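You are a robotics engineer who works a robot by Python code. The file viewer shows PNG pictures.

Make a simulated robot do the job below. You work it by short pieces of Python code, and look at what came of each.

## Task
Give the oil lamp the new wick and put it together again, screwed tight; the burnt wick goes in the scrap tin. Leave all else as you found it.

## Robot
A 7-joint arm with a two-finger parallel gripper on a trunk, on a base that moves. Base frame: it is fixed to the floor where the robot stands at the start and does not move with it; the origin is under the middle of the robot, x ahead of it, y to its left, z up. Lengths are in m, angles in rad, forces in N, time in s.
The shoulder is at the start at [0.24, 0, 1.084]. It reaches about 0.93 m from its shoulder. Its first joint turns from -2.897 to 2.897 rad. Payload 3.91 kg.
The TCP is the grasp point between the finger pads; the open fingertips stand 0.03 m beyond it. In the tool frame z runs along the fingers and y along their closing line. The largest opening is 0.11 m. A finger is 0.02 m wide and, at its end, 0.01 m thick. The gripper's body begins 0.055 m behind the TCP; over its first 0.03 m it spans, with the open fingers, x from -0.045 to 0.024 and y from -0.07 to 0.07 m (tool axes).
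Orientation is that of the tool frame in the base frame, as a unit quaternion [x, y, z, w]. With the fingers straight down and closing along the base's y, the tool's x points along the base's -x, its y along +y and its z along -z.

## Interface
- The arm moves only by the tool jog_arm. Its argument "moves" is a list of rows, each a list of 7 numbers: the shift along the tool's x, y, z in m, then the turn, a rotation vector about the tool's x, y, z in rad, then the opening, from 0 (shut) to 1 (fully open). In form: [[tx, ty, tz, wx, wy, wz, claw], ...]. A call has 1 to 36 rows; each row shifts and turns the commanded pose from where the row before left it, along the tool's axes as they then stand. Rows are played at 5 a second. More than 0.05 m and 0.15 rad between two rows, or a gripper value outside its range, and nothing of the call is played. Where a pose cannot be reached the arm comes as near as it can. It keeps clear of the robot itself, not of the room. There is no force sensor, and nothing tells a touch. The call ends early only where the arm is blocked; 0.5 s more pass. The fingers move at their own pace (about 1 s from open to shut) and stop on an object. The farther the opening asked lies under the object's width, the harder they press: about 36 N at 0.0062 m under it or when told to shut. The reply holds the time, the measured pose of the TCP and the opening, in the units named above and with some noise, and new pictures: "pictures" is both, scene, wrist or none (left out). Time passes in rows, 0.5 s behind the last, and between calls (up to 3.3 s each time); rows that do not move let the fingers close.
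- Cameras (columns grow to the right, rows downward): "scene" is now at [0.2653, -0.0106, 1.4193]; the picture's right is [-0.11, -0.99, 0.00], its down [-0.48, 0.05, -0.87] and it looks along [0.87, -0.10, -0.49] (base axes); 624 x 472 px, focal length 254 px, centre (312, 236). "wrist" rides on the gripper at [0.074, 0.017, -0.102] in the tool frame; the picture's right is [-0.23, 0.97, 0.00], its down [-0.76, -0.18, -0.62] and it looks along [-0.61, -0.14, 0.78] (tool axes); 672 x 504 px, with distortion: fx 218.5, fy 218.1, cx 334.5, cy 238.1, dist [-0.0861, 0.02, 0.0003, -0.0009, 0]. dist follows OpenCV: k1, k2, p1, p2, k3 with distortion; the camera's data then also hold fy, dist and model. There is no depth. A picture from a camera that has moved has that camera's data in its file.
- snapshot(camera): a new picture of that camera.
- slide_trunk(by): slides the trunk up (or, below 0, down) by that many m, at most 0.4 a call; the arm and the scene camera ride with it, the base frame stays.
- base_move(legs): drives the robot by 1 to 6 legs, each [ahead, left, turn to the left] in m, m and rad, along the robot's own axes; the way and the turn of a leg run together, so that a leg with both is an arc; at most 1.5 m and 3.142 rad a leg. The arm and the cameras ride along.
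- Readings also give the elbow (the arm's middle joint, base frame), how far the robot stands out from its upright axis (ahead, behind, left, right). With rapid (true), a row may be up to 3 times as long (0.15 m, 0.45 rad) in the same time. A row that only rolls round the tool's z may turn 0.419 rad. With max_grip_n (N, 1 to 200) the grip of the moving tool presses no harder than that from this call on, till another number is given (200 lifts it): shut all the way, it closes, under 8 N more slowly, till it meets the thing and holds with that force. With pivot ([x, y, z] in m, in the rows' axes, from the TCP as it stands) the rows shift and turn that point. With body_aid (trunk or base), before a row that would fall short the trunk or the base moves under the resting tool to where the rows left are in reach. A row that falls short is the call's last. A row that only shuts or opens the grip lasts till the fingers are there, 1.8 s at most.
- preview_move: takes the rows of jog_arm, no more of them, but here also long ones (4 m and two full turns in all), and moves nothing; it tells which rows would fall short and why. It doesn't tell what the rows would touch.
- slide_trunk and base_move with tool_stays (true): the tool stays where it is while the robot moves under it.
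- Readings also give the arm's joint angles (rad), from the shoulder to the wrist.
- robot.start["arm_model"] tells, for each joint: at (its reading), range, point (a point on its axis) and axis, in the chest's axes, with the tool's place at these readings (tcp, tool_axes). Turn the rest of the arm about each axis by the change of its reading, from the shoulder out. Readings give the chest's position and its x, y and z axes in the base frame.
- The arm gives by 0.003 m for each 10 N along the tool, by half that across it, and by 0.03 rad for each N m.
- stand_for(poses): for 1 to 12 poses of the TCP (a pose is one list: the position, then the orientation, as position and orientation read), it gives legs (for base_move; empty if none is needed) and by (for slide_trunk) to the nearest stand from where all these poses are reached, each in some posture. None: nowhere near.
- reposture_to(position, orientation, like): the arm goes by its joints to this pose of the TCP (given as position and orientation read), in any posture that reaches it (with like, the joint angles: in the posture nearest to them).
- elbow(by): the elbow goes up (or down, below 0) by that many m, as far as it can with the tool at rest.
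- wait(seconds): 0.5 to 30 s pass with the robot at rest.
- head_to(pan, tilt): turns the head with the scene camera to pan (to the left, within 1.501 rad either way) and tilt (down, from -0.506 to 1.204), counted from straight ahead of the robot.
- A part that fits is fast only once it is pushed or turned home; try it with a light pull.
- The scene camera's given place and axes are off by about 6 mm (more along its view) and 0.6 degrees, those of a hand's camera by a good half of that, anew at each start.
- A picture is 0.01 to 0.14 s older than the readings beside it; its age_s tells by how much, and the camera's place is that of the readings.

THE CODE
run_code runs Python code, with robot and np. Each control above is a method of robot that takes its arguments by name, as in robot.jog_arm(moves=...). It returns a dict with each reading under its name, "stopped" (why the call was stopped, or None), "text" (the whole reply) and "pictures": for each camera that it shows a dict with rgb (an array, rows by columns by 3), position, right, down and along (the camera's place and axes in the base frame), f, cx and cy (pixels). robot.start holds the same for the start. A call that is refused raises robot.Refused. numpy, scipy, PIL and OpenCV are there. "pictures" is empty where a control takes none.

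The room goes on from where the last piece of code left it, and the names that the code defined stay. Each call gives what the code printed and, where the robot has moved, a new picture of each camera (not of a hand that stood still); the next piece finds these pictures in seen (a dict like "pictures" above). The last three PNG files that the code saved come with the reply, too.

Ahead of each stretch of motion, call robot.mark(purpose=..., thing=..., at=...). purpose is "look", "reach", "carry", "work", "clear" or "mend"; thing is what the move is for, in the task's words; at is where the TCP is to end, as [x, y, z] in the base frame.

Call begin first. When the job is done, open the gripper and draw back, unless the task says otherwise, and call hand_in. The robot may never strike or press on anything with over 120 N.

Request:
begin()

```text
The code runs in /workdir/runs/start0.
time_s: 0.0
position: [0.5954, 0.217, 1.1225]
orientation: [0.0, 1.0, 0.0, 0.001]
finger_gap: 0.11
joint angles: [-1.543, 1.85, 1.114, 1.876, -1.995, -1.897, -0.469]
elbow: [0.2804, 0.3422, 1.1975]
trunk travel left (down, up): [-0.599, 0.083]
robot x, y, heading: [0.0019, -0.0055, 0.003]
stands out: [0.644, 0.34, 0.412, 0.34]
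chest position: [0.1403, -0.0, 1.0837]
chest axes: [[1.0, 0.0, 0.0], [0.0, 1.0, 0.0], [0.0, 0.0, 1.0]]
head pan, tilt: [-0.112, 0.508]
at 0 s; pictures: scene, wrist
```

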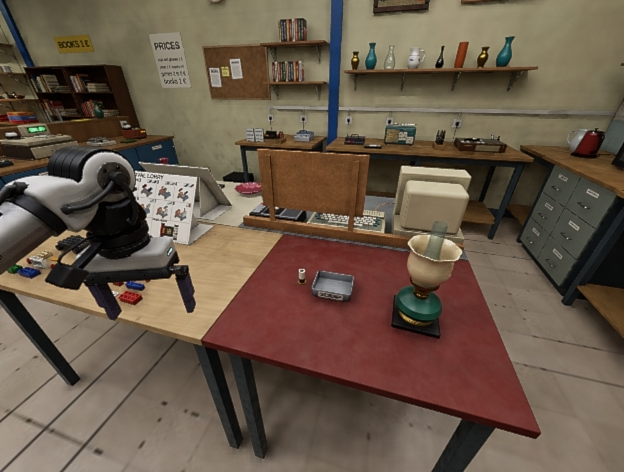

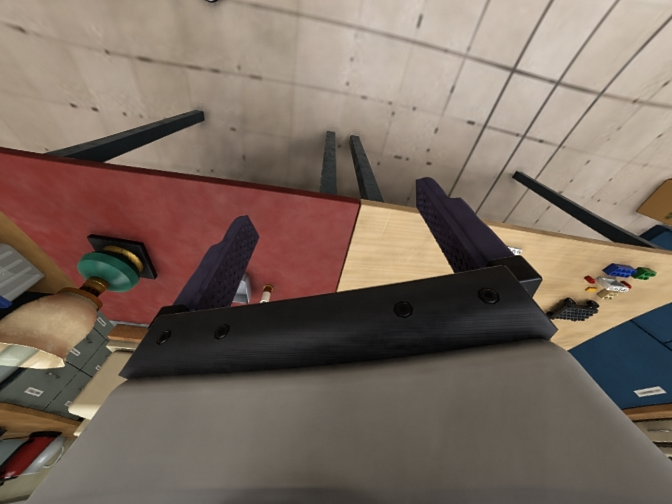

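```python
import json
from PIL import Image
s=robot.start
for k,v in s.items():
    if k=='pictures':
        for c,p in v.items():
            print(c,{a:(b if a!='rgb' else b.shape) for a,b in p.items()})
    else: print(k,v)
im=Image.fromarray(s['pictures']['scene']['rgb'])
im.crop((270,200,490,360)).resize((1320,960),Image.LANCZOS).save('a.png')
```

```text
stopped None
text time_s: 0.0
position: [0.5954, 0.217, 1.1225]
orientation: [0.0, 1.0, 0.0, 0.001]
finger_gap: 0.11
joint angles: [-1.543, 1.85, 1.114, 1.876, -1.995, -1.897, -0.469]
elbow: [0.2804, 0.3422, 1.1975]
trunk travel left (down, up): [-0.599, 0.083]
robot x, y, heading: [0.0019, -0.0055, 0.003]
stands out: [0.644, 0.34, 0.412, 0.34]
chest position: [0.1403, -0.0, 1.0837]
chest axes: [[1.0, 0.0, 0.0], [0.0, 1.0, 0.0], [0.0, 0.0, 1.0]]
head pan, tilt: [-0.112, 0.508]
time_s 0.0
position [0.5954, 0.217, 1.1225]
orientation [0.0, 1.0, 0.0, 0.001]
finger_gap 0.11
joint angles [-1.543, 1.85, 1.114, 1.876, -1.995, -1.897, -0.469]
elbow [0.2804, 0.3422, 1.1975]
trunk travel left (down, up) [-0.599, 0.083]
robot x, y, heading [0.0019, -0.0055, 0.003]
stands out [0.644, 0.34, 0.412, 0.34]
chest position [0.1403, -0.0, 1.0837]
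chest axes [[1.0, 0.0, 0.0], [0.0, 1.0, 0.0], [0.0, 0.0, 1.0]]
head pan, tilt [-0.112, 0.508]
scene {'position': array([ 0.2653, -0.0106,  1.4193]), 'right': array([-0.1113, -0.9938,  0.    ]), 'down': array([-0.4839,  0.0542, -0.8734]), 'along': array([ 0.868 , -0.0972, -0.4869]), 'f': 253.8, 'cx': 312.0, 'cy': 236.0, 'age_s': 0.037, 'rgb': (472, 624, 3)}
wrist {'position': array([0.5224, 0.2332, 1.2239]), 'right': array([ 2.267e-01,  9.740e-01, -6.000e-04]), 'down': array([ 0.7611, -0.1768,  0.6241]), 'along': array([ 0.6077, -0.142 , -0.7814]), 'f': 218.5, 'cx': 334.5, 'cy': 238.1, 'fy': 218.1, 'dist': array([-0.0861,  0.02  ,  0.0003, -0.0009,  0.    ]), 'model': 'radial', 'age_s': 0.039, 'rgb': (504, 672, 3)}
arm_model {'at': [-1.54339, 1.85005, 1.11335, 1.87571, -1.99561, -1.8977, -0.46984], 'range': [[-2.86234, 2.86234], [-1.15192, 2.16421], [-2.56563, 2.56563], [0.03491, 2.56563], [-2.86234, 2.86234], [-2.00713, 2.00713], [-3.00197, 3.00197]], 'point': [[0.1, 0.0, 0.1], [0.1, 0.0, 0.0], [0.1028, 0.1038, 0.0298], [0.141, 0.3408, 0.1142], [0.2486, 0.3222, 0.1651], [0.4553, 0.2174, 0.244], [0.4554, 0.2174, 0.174]], 'axis': [[0.0, 0.0, -1.0], [0.9996, -0.0274, 0.0], [0.0263, 0.9609, 0.2757], [0.4483, 0.2351, -0.8624], [0.8443, -0.4281, 0.3222], [-0.4521, -0.892, -0.0003], [0.0011, -0.0002, -1.0]], 'slides': [False, False, False, False, False, False, False], 'tcp': [0.4555, 0.2174, 0.039], 'tool_axes': [[-1.0, -0.0007, -0.0011], [-0.0007, 1.0, -0.0002], [0.0011, -0.0002, -1.0]]}
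at 0 s; pictures: a.png
```

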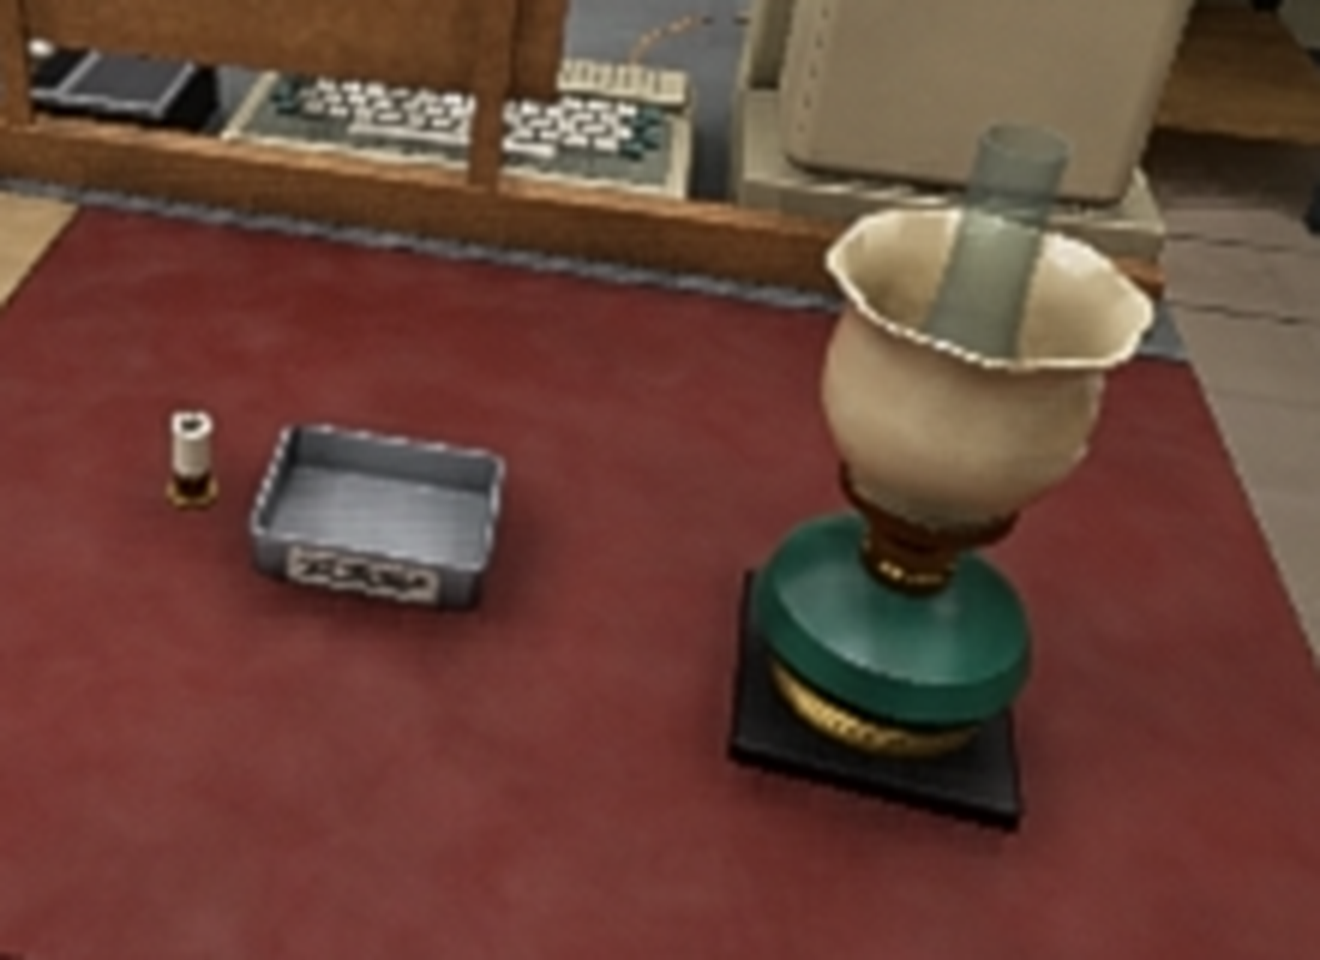

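```python
import cv2
from scipy.spatial.transform import Rotation as Rot
def ray(p,u,v):
    if 'dist' in p:
        K=np.array([[p['f'],0,p['cx']],[0,p['fy'],p['cy']],[0,0,1]])
        x,y=cv2.undistortPointsIter(np.array([[[u,v]]],float),K,np.array(p['dist']),None,None,(3,100,1e-9))[0,0]
    else:
        x,y=(u-p['cx'])/p['f'],(v-p['cy'])/p['f']
    d=x*np.array(p['right'])+y*np.array(p['down'])+np.array(p['along'])
    return np.array(p['position']),d/np.linalg.norm(d)
def proj(p,X):
    X=np.atleast_2d(X)-np.array(p['position'])
    c=np.stack([X@p['right'],X@p['down'],X@p['along']],1)
    x,y=c[:,0]/c[:,2],c[:,1]/c[:,2]
    if 'dist' in p:
        k1,k2,p1,p2,k3=p['dist'];r2=x*x+y*y
        g=1+k1*r2+k2*r2*r2+k3*r2**3
        x,y=x*g+2*p1*x*y+p2*(r2+2*x*x),y*g+p1*(r2+2*y*y)+2*p2*x*y
        return np.stack([p['f']*x+p['cx'],p['fy']*y+p['cy']],1)
    return np.stack([p['f']*x+p['cx'],p['f']*y+p['cy']],1)
def onz(p,u,v,z):
    o,d=ray(p,u,v);return o+d*(z-o[2])/d[2]
def tri(*obs):
    A=np.zeros((3,3));b=np.zeros(3)
    for p,u,v in obs:
        o,d=ray(p,u,v);M=np.eye(3)-np.outer(d,d);A+=M;b+=M@o
    X=np.linalg.solve(A,b)
    return X,[np.round(proj(p,X)[0]-[u,v],1) for p,u,v in obs]
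def snap(cam,n=6):
    ps=[robot.snapshot(camera=cam)['pictures'][cam] for i in range(n)]
    p=dict(ps[-1]);p['rgb']=np.mean([q['rgb'].astype(float) for q in ps],0).round().astype(np.uint8)
    for k in ['position','right','down','along']: p[k]=np.mean([q[k] for q in ps],0)
    return p
from PIL import ImageDraw
def zoom(p,box,name,sc=6,grid=10,gam=1.0,pts=None):
    im=Image.fromarray((255*(p['rgb']/255.)**gam).astype(np.uint8)).crop(box).resize(((box[2]-box[0])*sc,(box[3]-box[1])*sc),Image.BICUBIC)
    d=ImageDraw.Draw(im)
    if grid:
        for u in range((box[0]//grid+1)*grid,box[2],grid):
            x=(u-box[0]+.5)*sc;d.line([x,0,x,8],fill='yellow');d.text((x+2,8),str(u),fill='yellow')
            for v in range((box[1]//grid+1)*grid,box[3],grid):
                y=(v-box[1]+.5)*sc;d.ellipse([x-1,y-1,x+1,y+1],fill='cyan')
        for v in range((box[1]//grid+1)*grid,box[3],grid):
            y=(v-box[1]+.5)*sc;d.line([0,y,8,y],fill='yellow');d.text((10,y-5),str(v),fill='yellow')
    if pts is not None:
        for u,v in pts:
            x,y=(u-box[0]+.5)*sc,(v-box[1]+.5)*sc;d.ellipse([x-1.5,y-1.5,x+1.5,y+1.5],fill='magenta')
    im.save(name)
S0=snap('scene');W0=snap('wrist')
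zoom(S0,(370,210,480,350),'a.png',8,gam=.7)
zoom(W0,(0,210,180,390),'b.png',6,gam=.7)
zoom(W0,(200,170,400,330),'c.png',6,gam=.8)
```

```text
at 0 s; pictures: a.png, b.png, c.png
```

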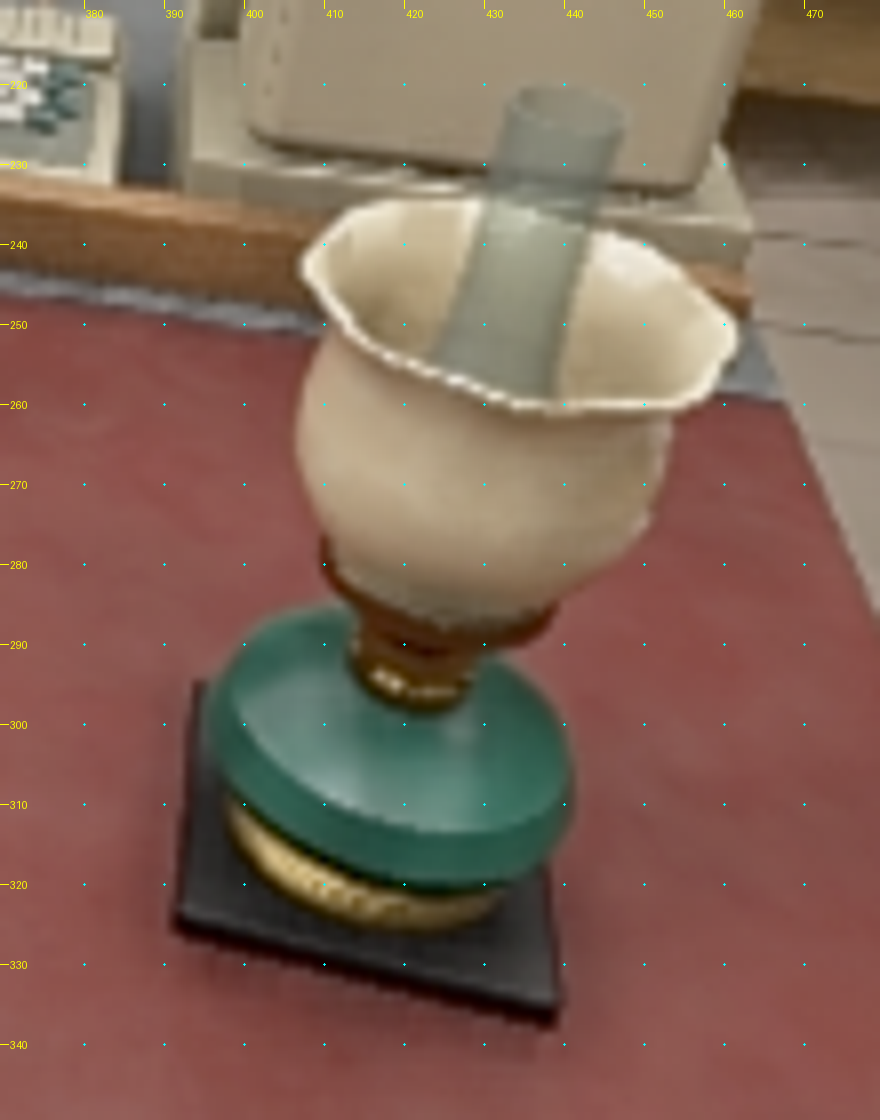

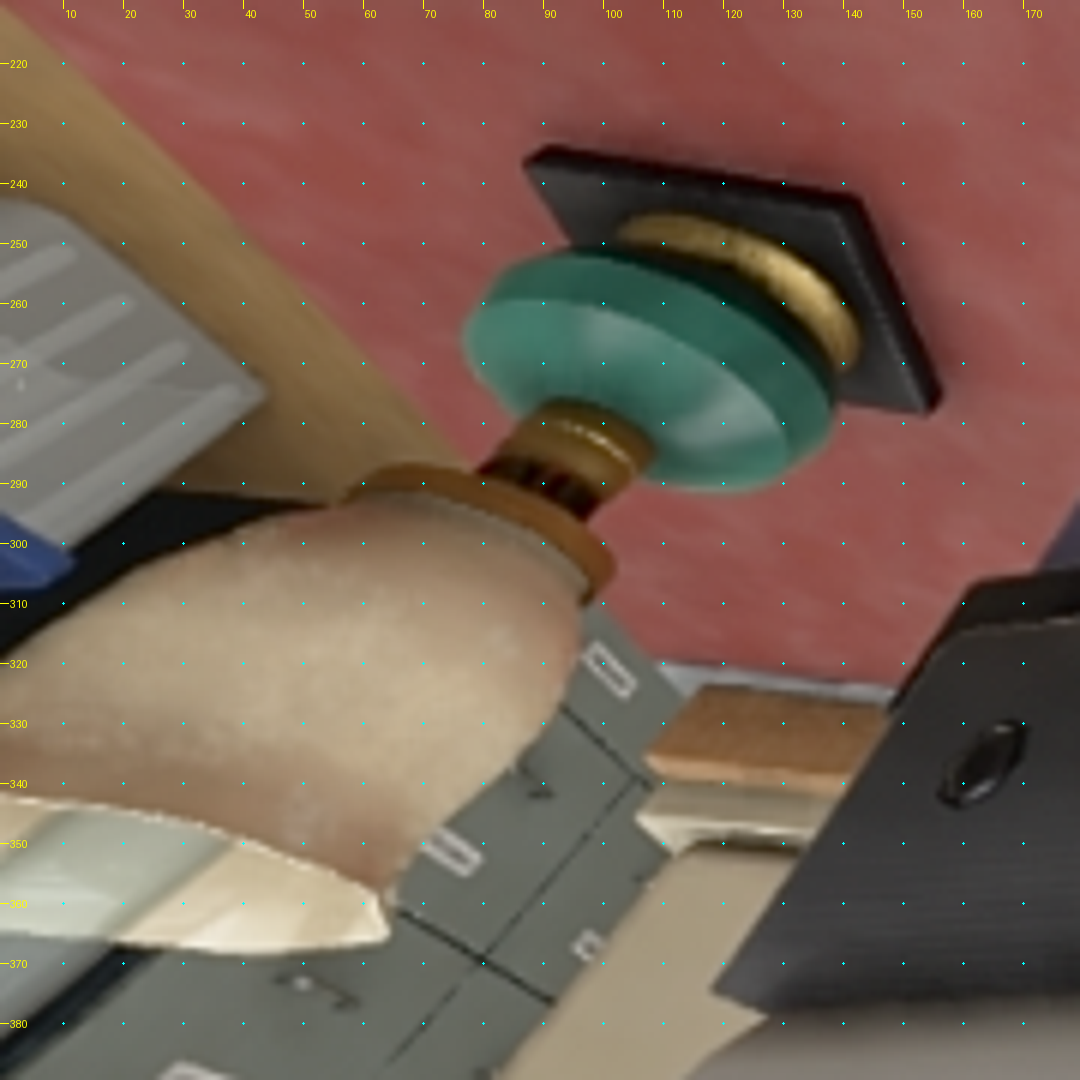

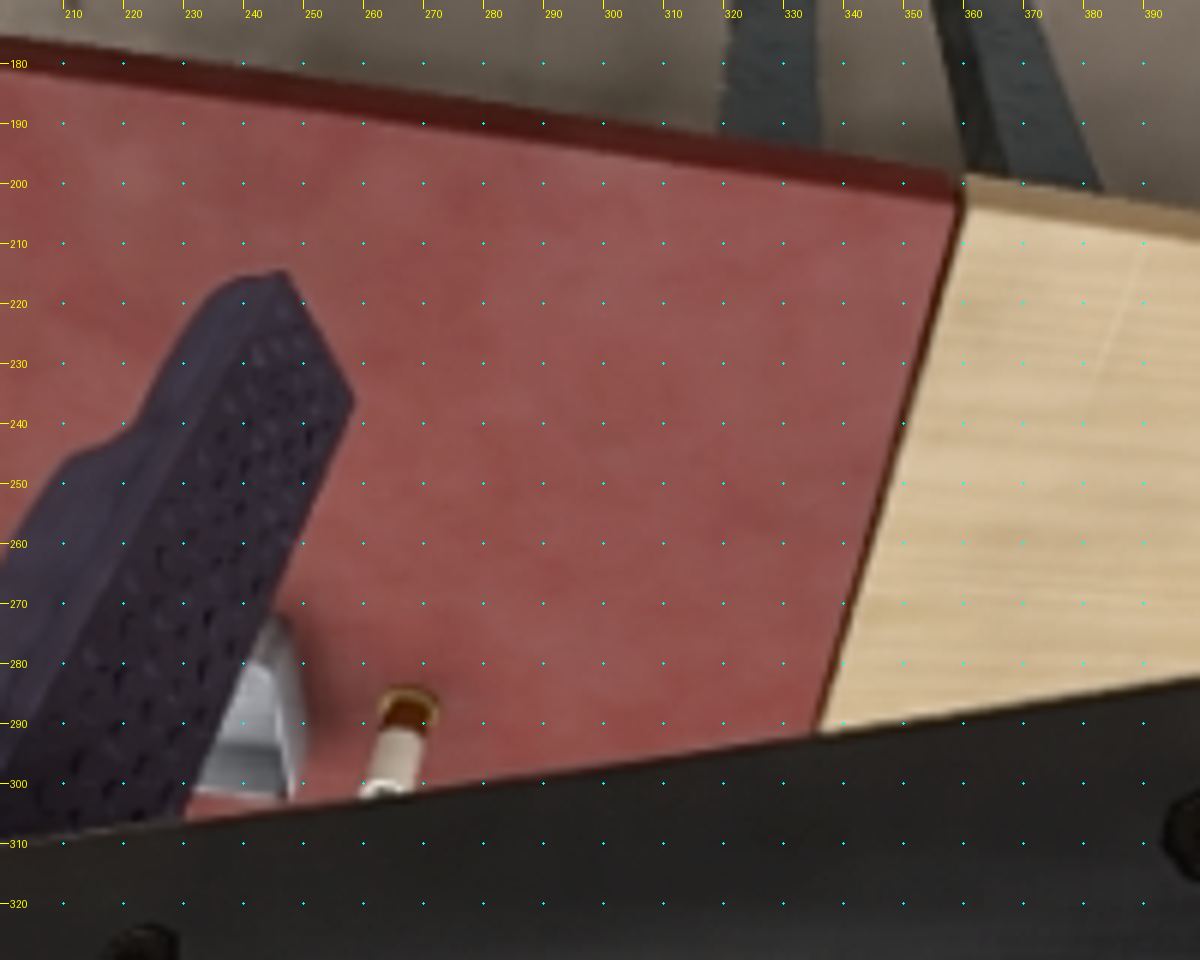

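```python
zoom(S0,(280,255,370,315),'a.png',12,gam=.8)
zoom(S0,(180,310,260,370),'b.png',10,gam=.8)
print('plinth near-right top',tri((S0,439.5,335.3),(W0,86.8,236.3)))
print('plinth near-left top',tri((S0,391.3,323.5),(W0,139.5,245.5)))
print('plinth near-right bot',tri((S0,438.8,337.8),(W0,90.5,233.5)))
print('plinth far-left top',tri((S0,393.7,294.7),(W0,154,278)))
print('wick base',tri((S0,301.6,281.5),(W0,267.5,287.7)))
print('wick top',tri((S0,301.7,270.5),(W0,263.3,302.5)))
print('table corner',tri((S0,202,340),(W0,359,203.5)))
```

```text
plinth near-right top (array([ 0.67599831, -0.39256631,  0.86250586]), [array([-0. ,  2.6]), array([-0.4,  2.8])])
plinth near-left top (array([ 0.7274204 , -0.28139974,  0.86444312]), [array([-0.1,  2.1]), array([-0.3,  2.4])])
plinth near-right bot (array([ 0.67598934, -0.3932223 ,  0.85219776]), [array([-0. ,  2.7]), array([-0.5,  2.9])])
plinth far-left top (array([ 0.83254603, -0.33085043,  0.86697812]), [array([0. , 2.3]), array([-0.3,  2.7])])
wick base (array([ 0.94257831, -0.05053384,  0.85643644]), [array([-0.1,  1.9]), array([-0. ,  2.4])])
wick top (array([ 0.94569987, -0.05233663,  0.9010379 ]), [array([0. , 1.8]), array([0. , 2.4])])
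table corner (array([0.74271393, 0.2294519 , 0.85206561]), [array([-1. ,  1.5]), array([-0.7,  2. ])])
at 0 s; pictures: a.png, b.png
```

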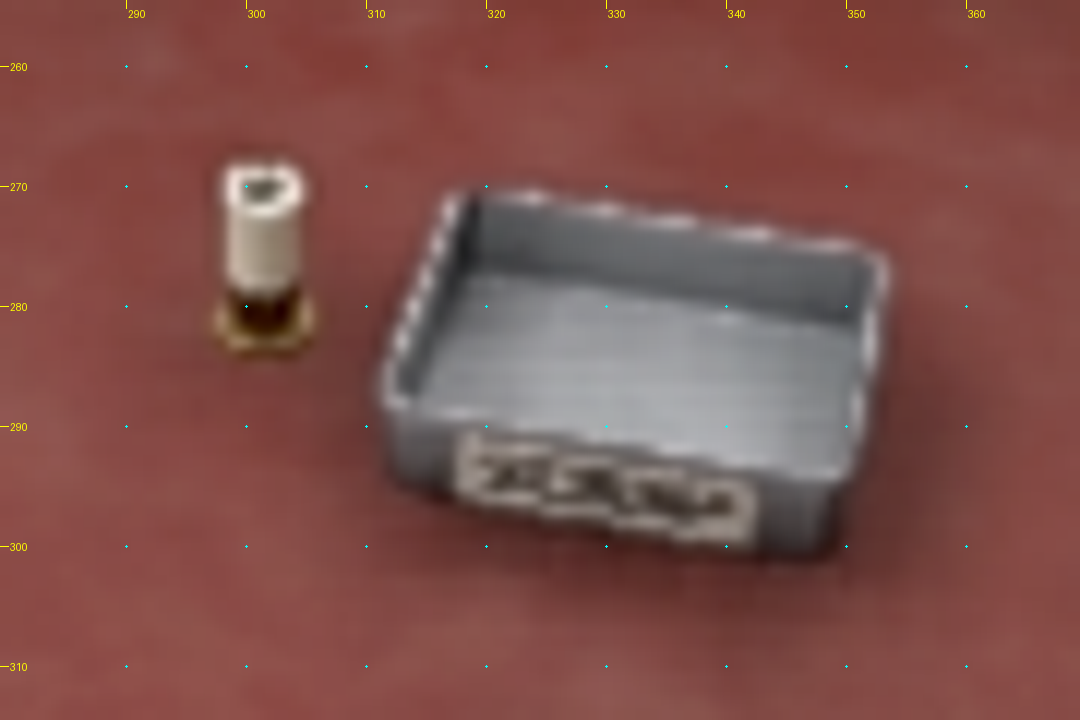

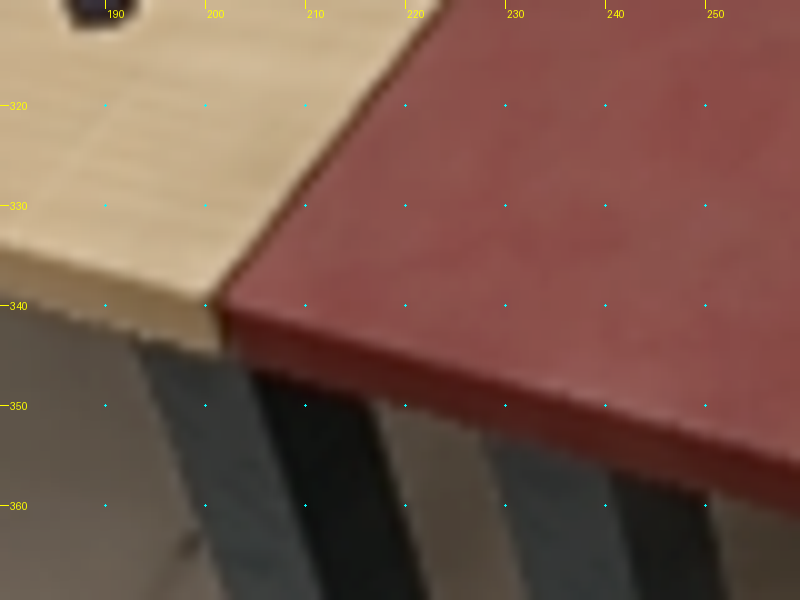

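```python
zt=0.852
for n,(u,v) in dict(tl=(202,340),nr=(541,432),fr=(467,259),fl=(282,234),wick=(301.6,281.3),tinNL=(311.5,294),tinNR=(348,301)).items(): print(n,onz(S0,u,v,zt).round(3))
c=[onz(S0,*q,0.863) for q in [(439.5,335.3),(391.3,323.5),(393.7,294.7)]];print(np.round(c,3));ax=(c[0]+c[2])/2;print(ax)
def onaxis(p,u,v,ax):
    o,d=ray(p,u,v);t=((ax[:2]-o[:2])@d[:2])/(d[:2]@d[:2]);X=o+t*d
    return round(X[2],4),round(float(np.cross(np.r_[d[:2],0]/np.linalg.norm(d[:2]),np.r_[ax[:2]-X[:2],0])[2]),4)
for n,(u,v) in dict(chimtop=(439.8,223.5),chL=(432.5,222.5),chR=(447.3,225),rimL=(407,242),rimR=(461.5,251),bulgeL=(406.5,262),bulgeR=(452.5,270),ringL=(409.5,279),ringR=(439,286),colL=(413,291),colR=(428.5,295),fontL=(395.5,298),fontR=(441,308)).items(): print(n,onaxis(S0,u,v,ax))
c=[onz(W0,*q,0.863) for q in [(86.8,236.3),(139.5,245.5),(154,278)]];print(np.round(c,3));axw=(c[0]+c[2])/2;print(axw)
for n,(u,v) in dict(rimR=(64,365),bulgeR=(93,327),ringL=(58,291),ringR=(101.5,303),ringR2=(98,310),colL=(89,277),colR=(108.5,285),colL2=(82,286),colR2=(101,294),b=(79,289),b2=(97,297),fontL=(77,262),fontR=(135,285)).items(): print(n,onaxis(W0,u,v,axw))
zoom(S0,(0,130,220,330),'a.png',5,grid=20,gam=.7)
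zoom(W0,(130,150,570,400),'b.png',3,grid=20,gam=.6)
```

```text
tl [0.747 0.228 0.852]
nr [ 0.458 -0.476  0.852]
fr [ 1.023 -0.711  0.852]
fl [1.311 0.013 0.852]
wick [ 0.959 -0.052  0.852]
tinNL [ 0.891 -0.079  0.852]
tinNR [ 0.847 -0.19   0.852]
[[ 0.683 -0.397  0.863]
 [ 0.736 -0.285  0.863]
 [ 0.847 -0.337  0.863]]
[ 0.7651545  -0.36704722  0.863     ]
chimtop (np.float64(1.1545), 0.0021)
chL (np.float64(1.1535), -0.0136)
chR (np.float64(1.1547), 0.0181)
rimL (np.float64(1.0893), -0.0602)
rimR (np.float64(1.0999), 0.0619)
bulgeL (np.float64(1.0291), -0.0511)
bulgeR (np.float64(1.0425), 0.0568)
ringL (np.float64(0.9767), -0.0342)
ringR (np.float64(0.9826), 0.0392)
colL (np.float64(0.9395), -0.0183)
colR (np.float64(0.9426), 0.0216)
fontL (np.float64(0.8994), -0.0593)
fontR (np.float64(0.9171), 0.0594)
[[ 0.67  -0.383  0.863]
 [ 0.722 -0.277  0.863]
 [ 0.827 -0.328  0.863]]
[ 0.74816001 -0.35521169  0.863     ]
rimR (np.float64(1.0878), -0.0603)
bulgeR (np.float64(1.0201), -0.0521)
ringL (np.float64(0.9849), 0.0348)
ringR (np.float64(0.9731), -0.0332)
ringR2 (np.float64(0.9881), -0.0375)
colL (np.float64(0.9371), 0.019)
colR (np.float64(0.9334), -0.0183)
colL2 (np.float64(0.9588), 0.015)
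colR2 (np.float64(0.9571), -0.0204)
b (np.float64(0.9663), 0.0144)
b2 (np.float64(0.9658), -0.019)
fontL (np.float64(0.9231), 0.0547)
fontR (np.float64(0.9073), -0.0591)
at 0 s; pictures: a.png, b.png
```

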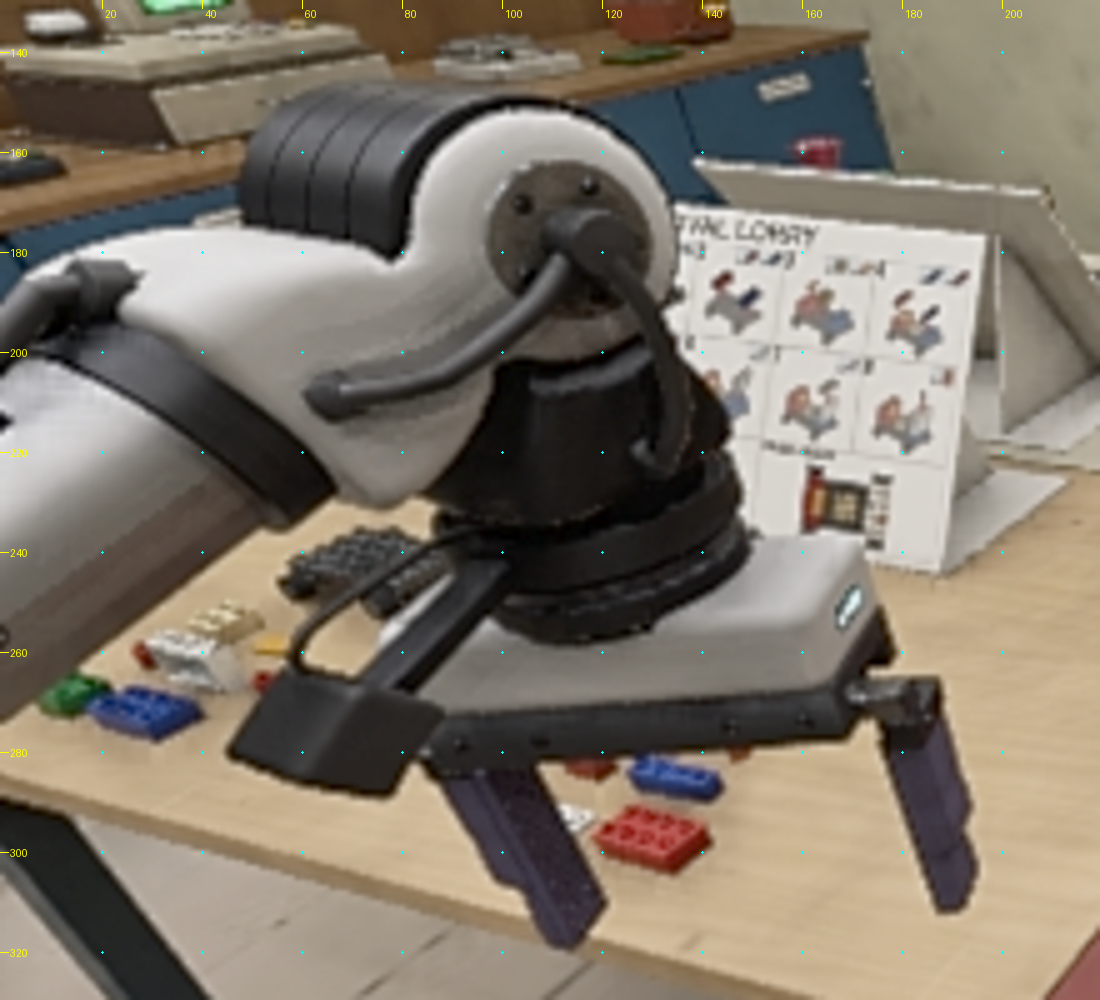

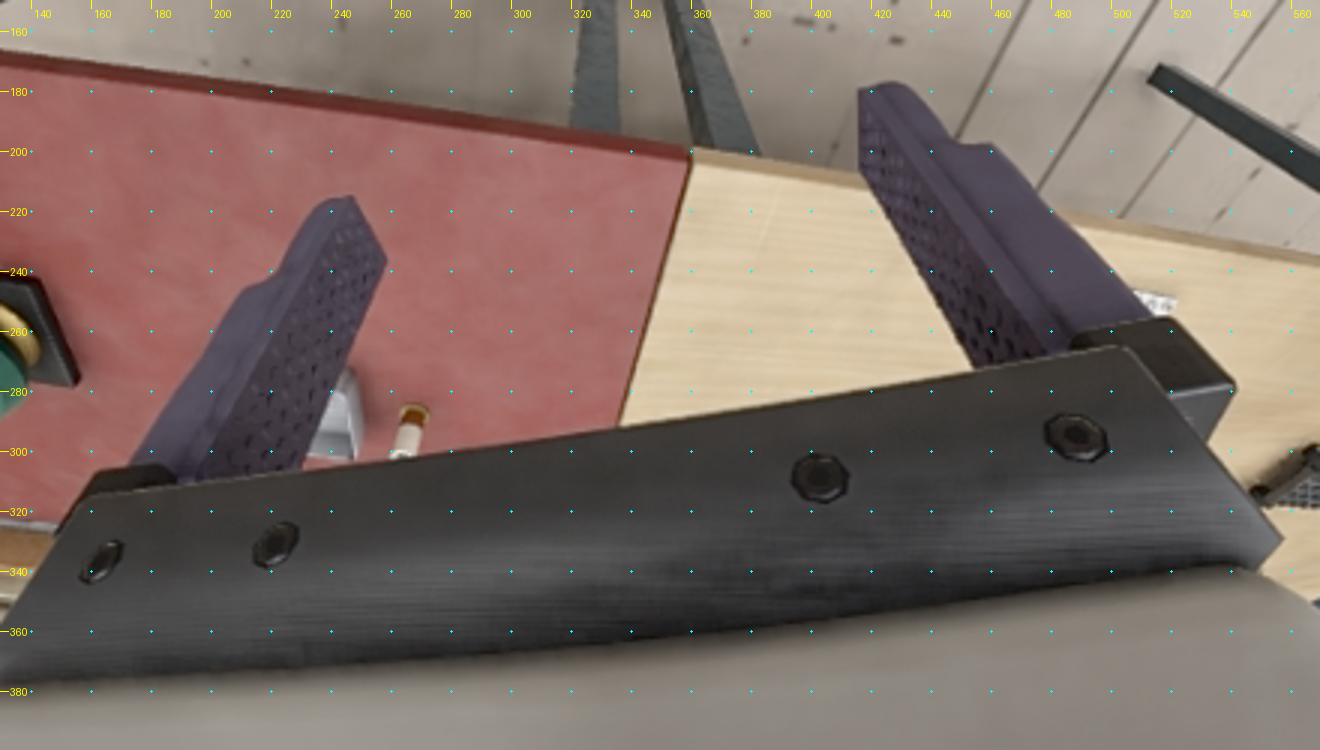

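```python
from scipy.optimize import least_squares
AM=robot.start['arm_model']
q0=np.array(AM['at']);PT=np.array(AM['point']);AX=np.array(AM['axis']);AX/=np.linalg.norm(AX,axis=1)[:,None];RG=np.array(AM['range'])
def fk(q,full=False):
    R=np.eye(3);t=np.zeros(3);pts=[]
    for i in range(7):
        pts.append(R@PT[i]+t)
        Ri=Rot.from_rotvec(AX[i]*(q[i]-q0[i])).as_matrix();ti=PT[i]-Ri@PT[i]
        t=R@ti+t;R=R@Ri
    P=R@np.array(AM['tcp'])+t;Rt=R@np.array(AM['tool_axes']).T
    return (P,Rt,np.array(pts)) if full else (P,Rt)
def Rdown(yaw):  # yaw 0: tool x to base -x
    return Rot.from_euler('z',yaw).as_matrix()@np.diag([-1.,1,-1])
def ik(P,R,qi,w=0.01):
    def f(q):
        p,r=fk(q);return np.r_[(p-P)*10,Rot.from_matrix(r@R.T).as_rotvec()*3,w*(q-qi)]
    s=least_squares(f,np.clip(qi,RG[:,0]+1e-3,RG[:,1]-1e-3),bounds=(RG[:,0],RG[:,1]))
    return s.x,np.linalg.norm(s.fun[:3])/10,np.linalg.norm(s.fun[3:6])/3
for ch in [1.084,1.16]:
  for a0,b0 in [(0.10,0.08),(0.18,0.08)]:
    print('chest z',ch,'stand',a0,b0)
    for n,(a,b,z) in dict(chim=(.837,-.045,1.14),chimup=(.837,-.045,1.29),burner=(.837,-.045,.98),wick=(.898,.315,.89),park=(1.03,.07,1.0),parkup=(1.03,.07,1.15)).items():
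        q,e,er=ik(np.array([a-a0-.14,b-b0,z-ch]),Rdown(0),q0)
        print('  ',n,q.round(2),round(e,4),round(er,3),'elbow',(fk(q,True)[2][3]+[.14,0,ch]).round(2))
```

```text
chest z 1.084 stand 0.1 0.08
   chim [-0.59  2.01  1.34  1.5  -2.01 -1.81 -1.01] 0.0 0.0 elbow [0.53 0.15 1.25]
   chimup [-0.49  2.16  1.23  1.17 -2.05 -2.01 -0.91] 0.015 0.056 elbow [0.51 0.11 1.3 ]
   burner [-0.63  1.74  1.46  1.72 -1.76 -1.65 -1.11] 0.0 0.0 elbow [0.55 0.18 1.15]
   wick [-1.07  1.57  1.54  1.35 -1.56 -1.6  -0.28] 0.0 0.0 elbow [0.44 0.3  1.08]
   park [-0.34  1.73  1.5   0.7  -1.62 -1.74 -0.37] 0.0 0.0 elbow [0.59 0.09 1.14]
   parkup [-0.09  1.94  1.49  0.2  -1.57 -1.92 -0.12] 0.0127 0.027 elbow [ 0.58 -0.    1.22]
chest z 1.084 stand 0.18 0.08
   chim [-0.76  2.11  1.28  1.78 -2.16 -1.7  -1.14] 0.0 0.0 elbow [0.48 0.18 1.28]
   chimup [-0.64  2.16  1.07  1.45 -2.18 -2.01 -1.12] 0.0115 0.043 elbow [0.49 0.15 1.3 ]
   burner [-0.74  1.79  1.44  2.   -1.82 -1.6  -1.28] 0.0 0.0 elbow [0.52 0.21 1.17]
   wick [-1.3   1.57  1.54  1.68 -1.57 -1.6  -0.38] 0.0 0.0 elbow [0.37 0.34 1.08]
   park [-0.63  1.73  1.46  1.27 -1.7  -1.72 -0.66] 0.0 0.0 elbow [0.55 0.18 1.15]
   parkup [-0.52  1.95  1.39  0.99 -1.8  -1.92 -0.55] 0.0 0.0 elbow [0.55 0.13 1.22]
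chest z 1.16 stand 0.1 0.08
   chim [-0.62  1.89  1.39  1.63 -1.91 -1.72 -1.07] 0.0 0.0 elbow [0.54 0.17 1.28]
   chimup [-0.54  2.12  1.31  1.32 -2.07 -1.92 -0.94] 0.0 0.0 elbow [0.52 0.13 1.36]
   burner [-0.63  1.6   1.53  1.76 -1.6  -1.61 -1.13] 0.0 0.0 elbow [0.55 0.18 1.17]
   wick [-1.07  1.47  1.61  1.34 -1.48 -1.5  -0.27] 0.0 0.0 elbow [0.44 0.3  1.12]
   park [-0.38  1.62  1.53  0.79 -1.58 -1.64 -0.41] 0.0 0.0 elbow [0.59 0.1  1.18]
   parkup [-0.23  1.84  1.5   0.46 -1.62 -1.84 -0.25] 0.0 0.0 elbow [0.59 0.04 1.26]
chest z 1.16 stand 0.18 0.08
   chim [-0.75  1.97  1.35  1.91 -2.02 -1.63 -1.22] 0.0 0.0 elbow [0.5  0.2  1.31]
   chimup [-0.72  2.16  1.19  1.61 -2.21 -1.86 -1.11] 0.0 0.0 elbow [0.48 0.17 1.37]
   burner [-0.73  1.61  1.52  2.04 -1.62 -1.6  -1.31] 0.0 0.0 elbow [0.53 0.21 1.17]
   wick [-1.3   1.47  1.64  1.67 -1.46 -1.51 -0.38] 0.0 0.0 elbow [0.37 0.33 1.12]
   park [-0.65  1.62  1.52  1.32 -1.61 -1.64 -0.68] 0.0 0.0 elbow [0.55 0.19 1.18]
   parkup [-0.59  1.84  1.42  1.16 -1.76 -1.81 -0.62] 0.0 0.0 elbow [0.55 0.16 1.26]
at 0 s; pictures: none, as the robot has not moved
```

```python
def rd(r):
    print({k:r[k] for k in ['time_s','stopped','position','orientation','finger_gap','joint angles','elbow','chest position','robot x, y, heading'] if k in r})
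robot.mark(purpose='reach',thing='oil lamp',at=[0.81,0.0,1.12])
r=robot.base_move(legs=[[0.18,0.04,-0.39]]);rd(r);print(r['text'])
S1=snap('scene');W1=snap('wrist');R1=r
```

```text
{'time_s': 1.9, 'stopped': None, 'position': [0.8112, -0.0122, 1.1237], 'orientation': [0.189, 0.982, -0.001, 0.001], 'finger_gap': 0.11, 'joint angles': [-1.543, 1.85, 1.114, 1.876, -1.995, -1.897, -0.469], 'elbow': [0.5614, 0.2196, 1.1969], 'chest position': [0.3063, -0.0449, 1.0845], 'robot x, y, heading': [0.1739, 0.011, -0.379]}
time_s: 1.9
position: [0.8112, -0.0122, 1.1237]
orientation: [0.189, 0.982, -0.001, 0.001]
finger_gap: 0.11
joint angles: [-1.543, 1.85, 1.114, 1.876, -1.995, -1.897, -0.469]
elbow: [0.5614, 0.2196, 1.1969]
trunk travel left (down, up): [-0.599, 0.083]
robot x, y, heading: [0.1739, 0.011, -0.379]
stands out: [0.644, 0.34, 0.412, 0.34]
chest position: [0.3063, -0.0449, 1.0845]
chest axes: [[0.9291, -0.3698, -0.0003], [0.3698, 0.9291, 0.0], [0.0003, -0.0001, 1.0]]
head pan, tilt: [-0.112, 0.508]
at 2 s; pictures: scene, wrist
```

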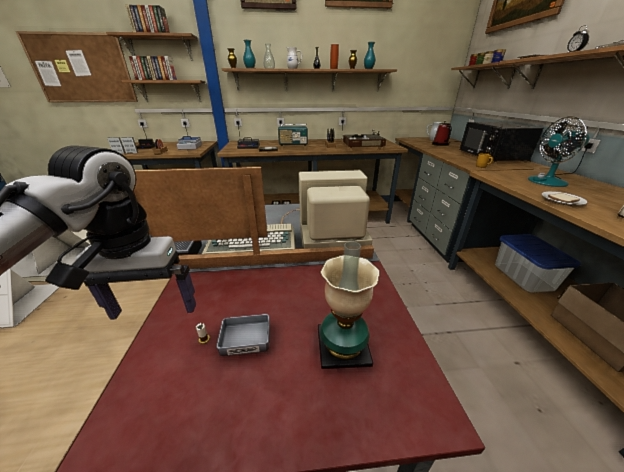

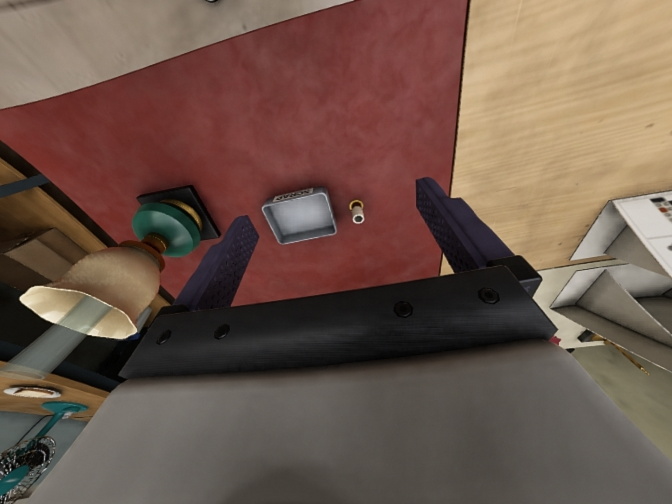

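```python
zoom(S1,(300,230,400,375),'a.png',8,gam=.7)
zoom(W1,(0,170,240,400),'b.png',5,gam=.7)
zoom(W1,(255,175,375,255),'c.png',10,gam=.8)
```

```text
at 2 s; pictures: a.png, b.png, c.png
```

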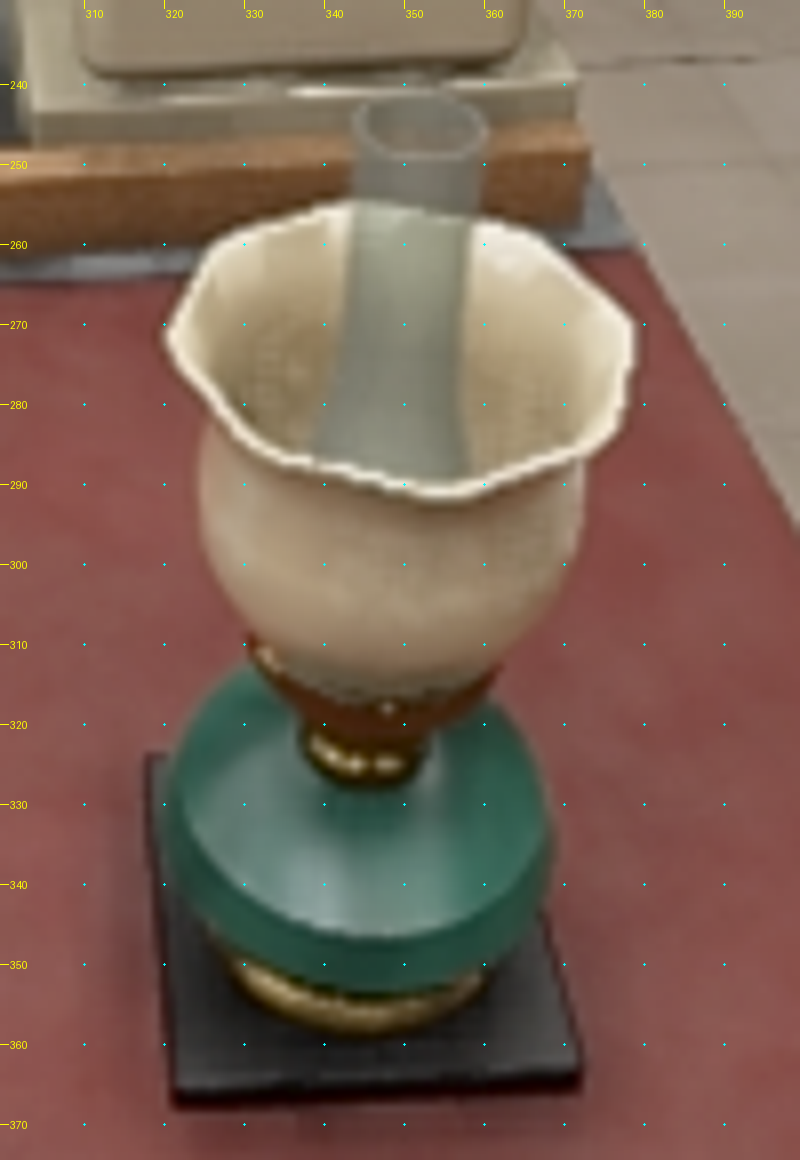

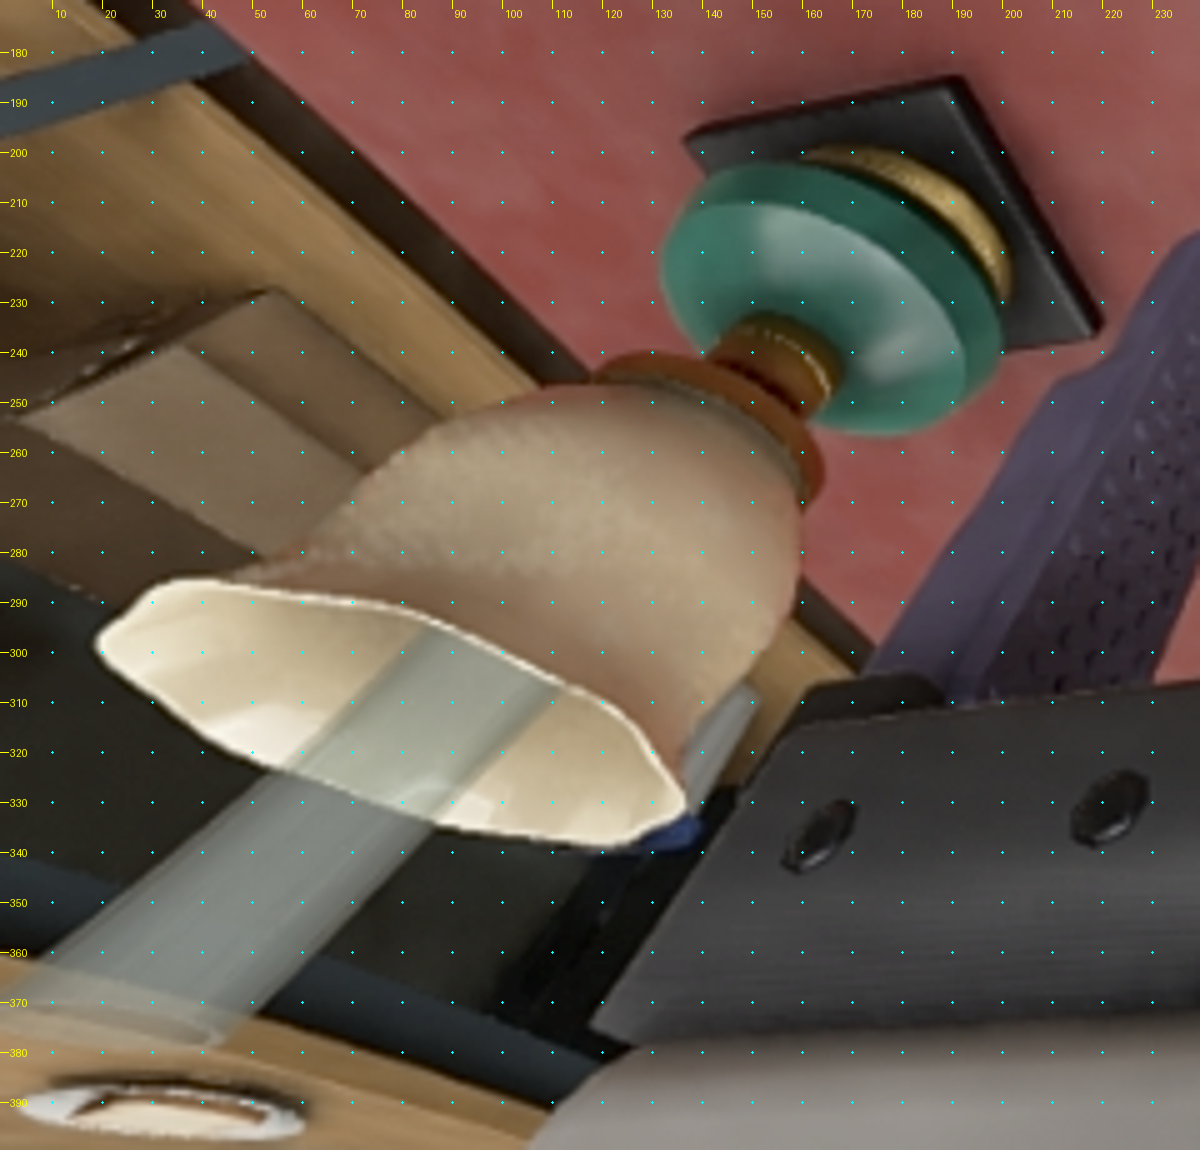

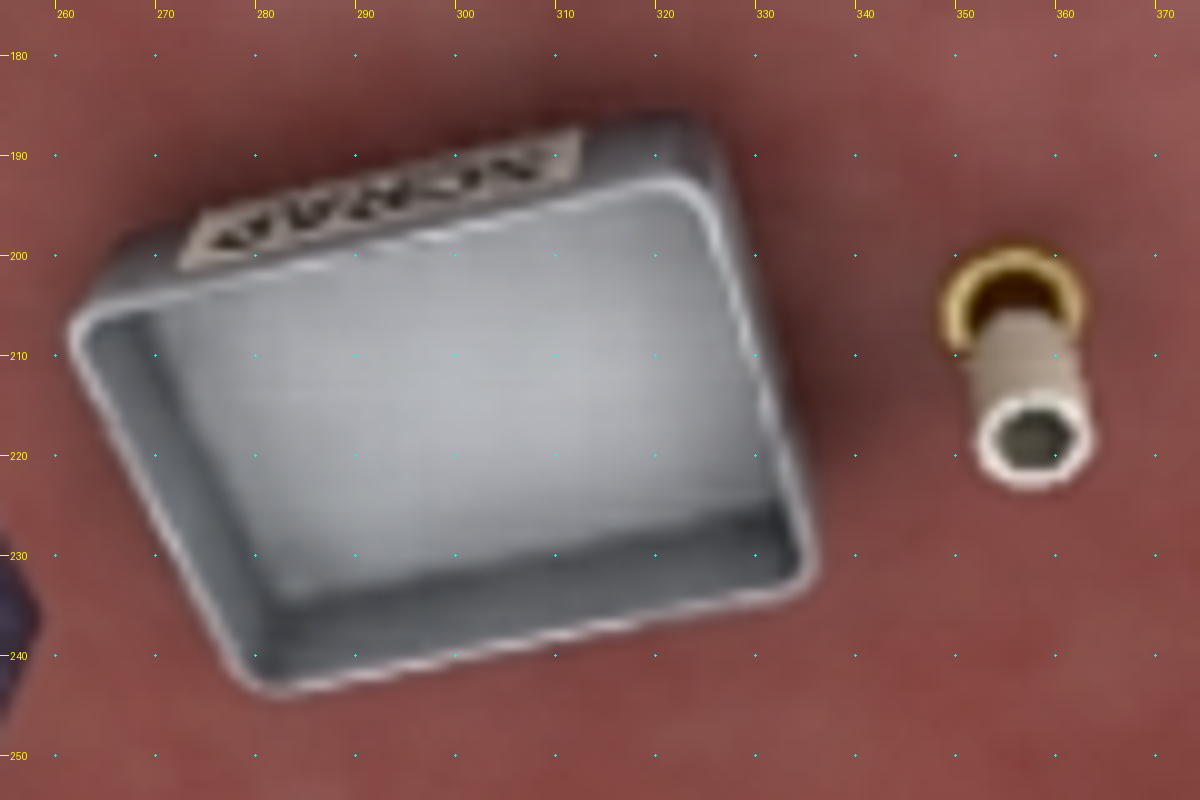

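```python
robot.mark(purpose='reach',thing='lamp chimney',at=[0.81,-0.01,1.2])
r=robot.slide_trunk(by=0.075);rd(r)
S2=snap('scene');W2=snap('wrist');R2=r
zoom(S1,(180,305,280,365),'a.png',12,gam=.8)
zoom(S2,(180,270,400,400),'b.png',6,gam=.7)
zoom(W2,(30,150,380,340),'c.png',4,gam=.7)
```

```text
{'time_s': 3.4, 'stopped': None, 'position': [0.8111, -0.0104, 1.1972], 'orientation': [0.189, 0.982, -0.001, 0.001], 'finger_gap': 0.11, 'joint angles': [-1.543, 1.852, 1.112, 1.874, -1.997, -1.899, -0.469], 'elbow': [0.562, 0.219, 1.2734], 'chest position': [0.3068, -0.0442, 1.1581], 'robot x, y, heading': [0.1744, 0.011, -0.379]}
at 3 s; pictures: scene, wrist, a.png, b.png, c.png
```

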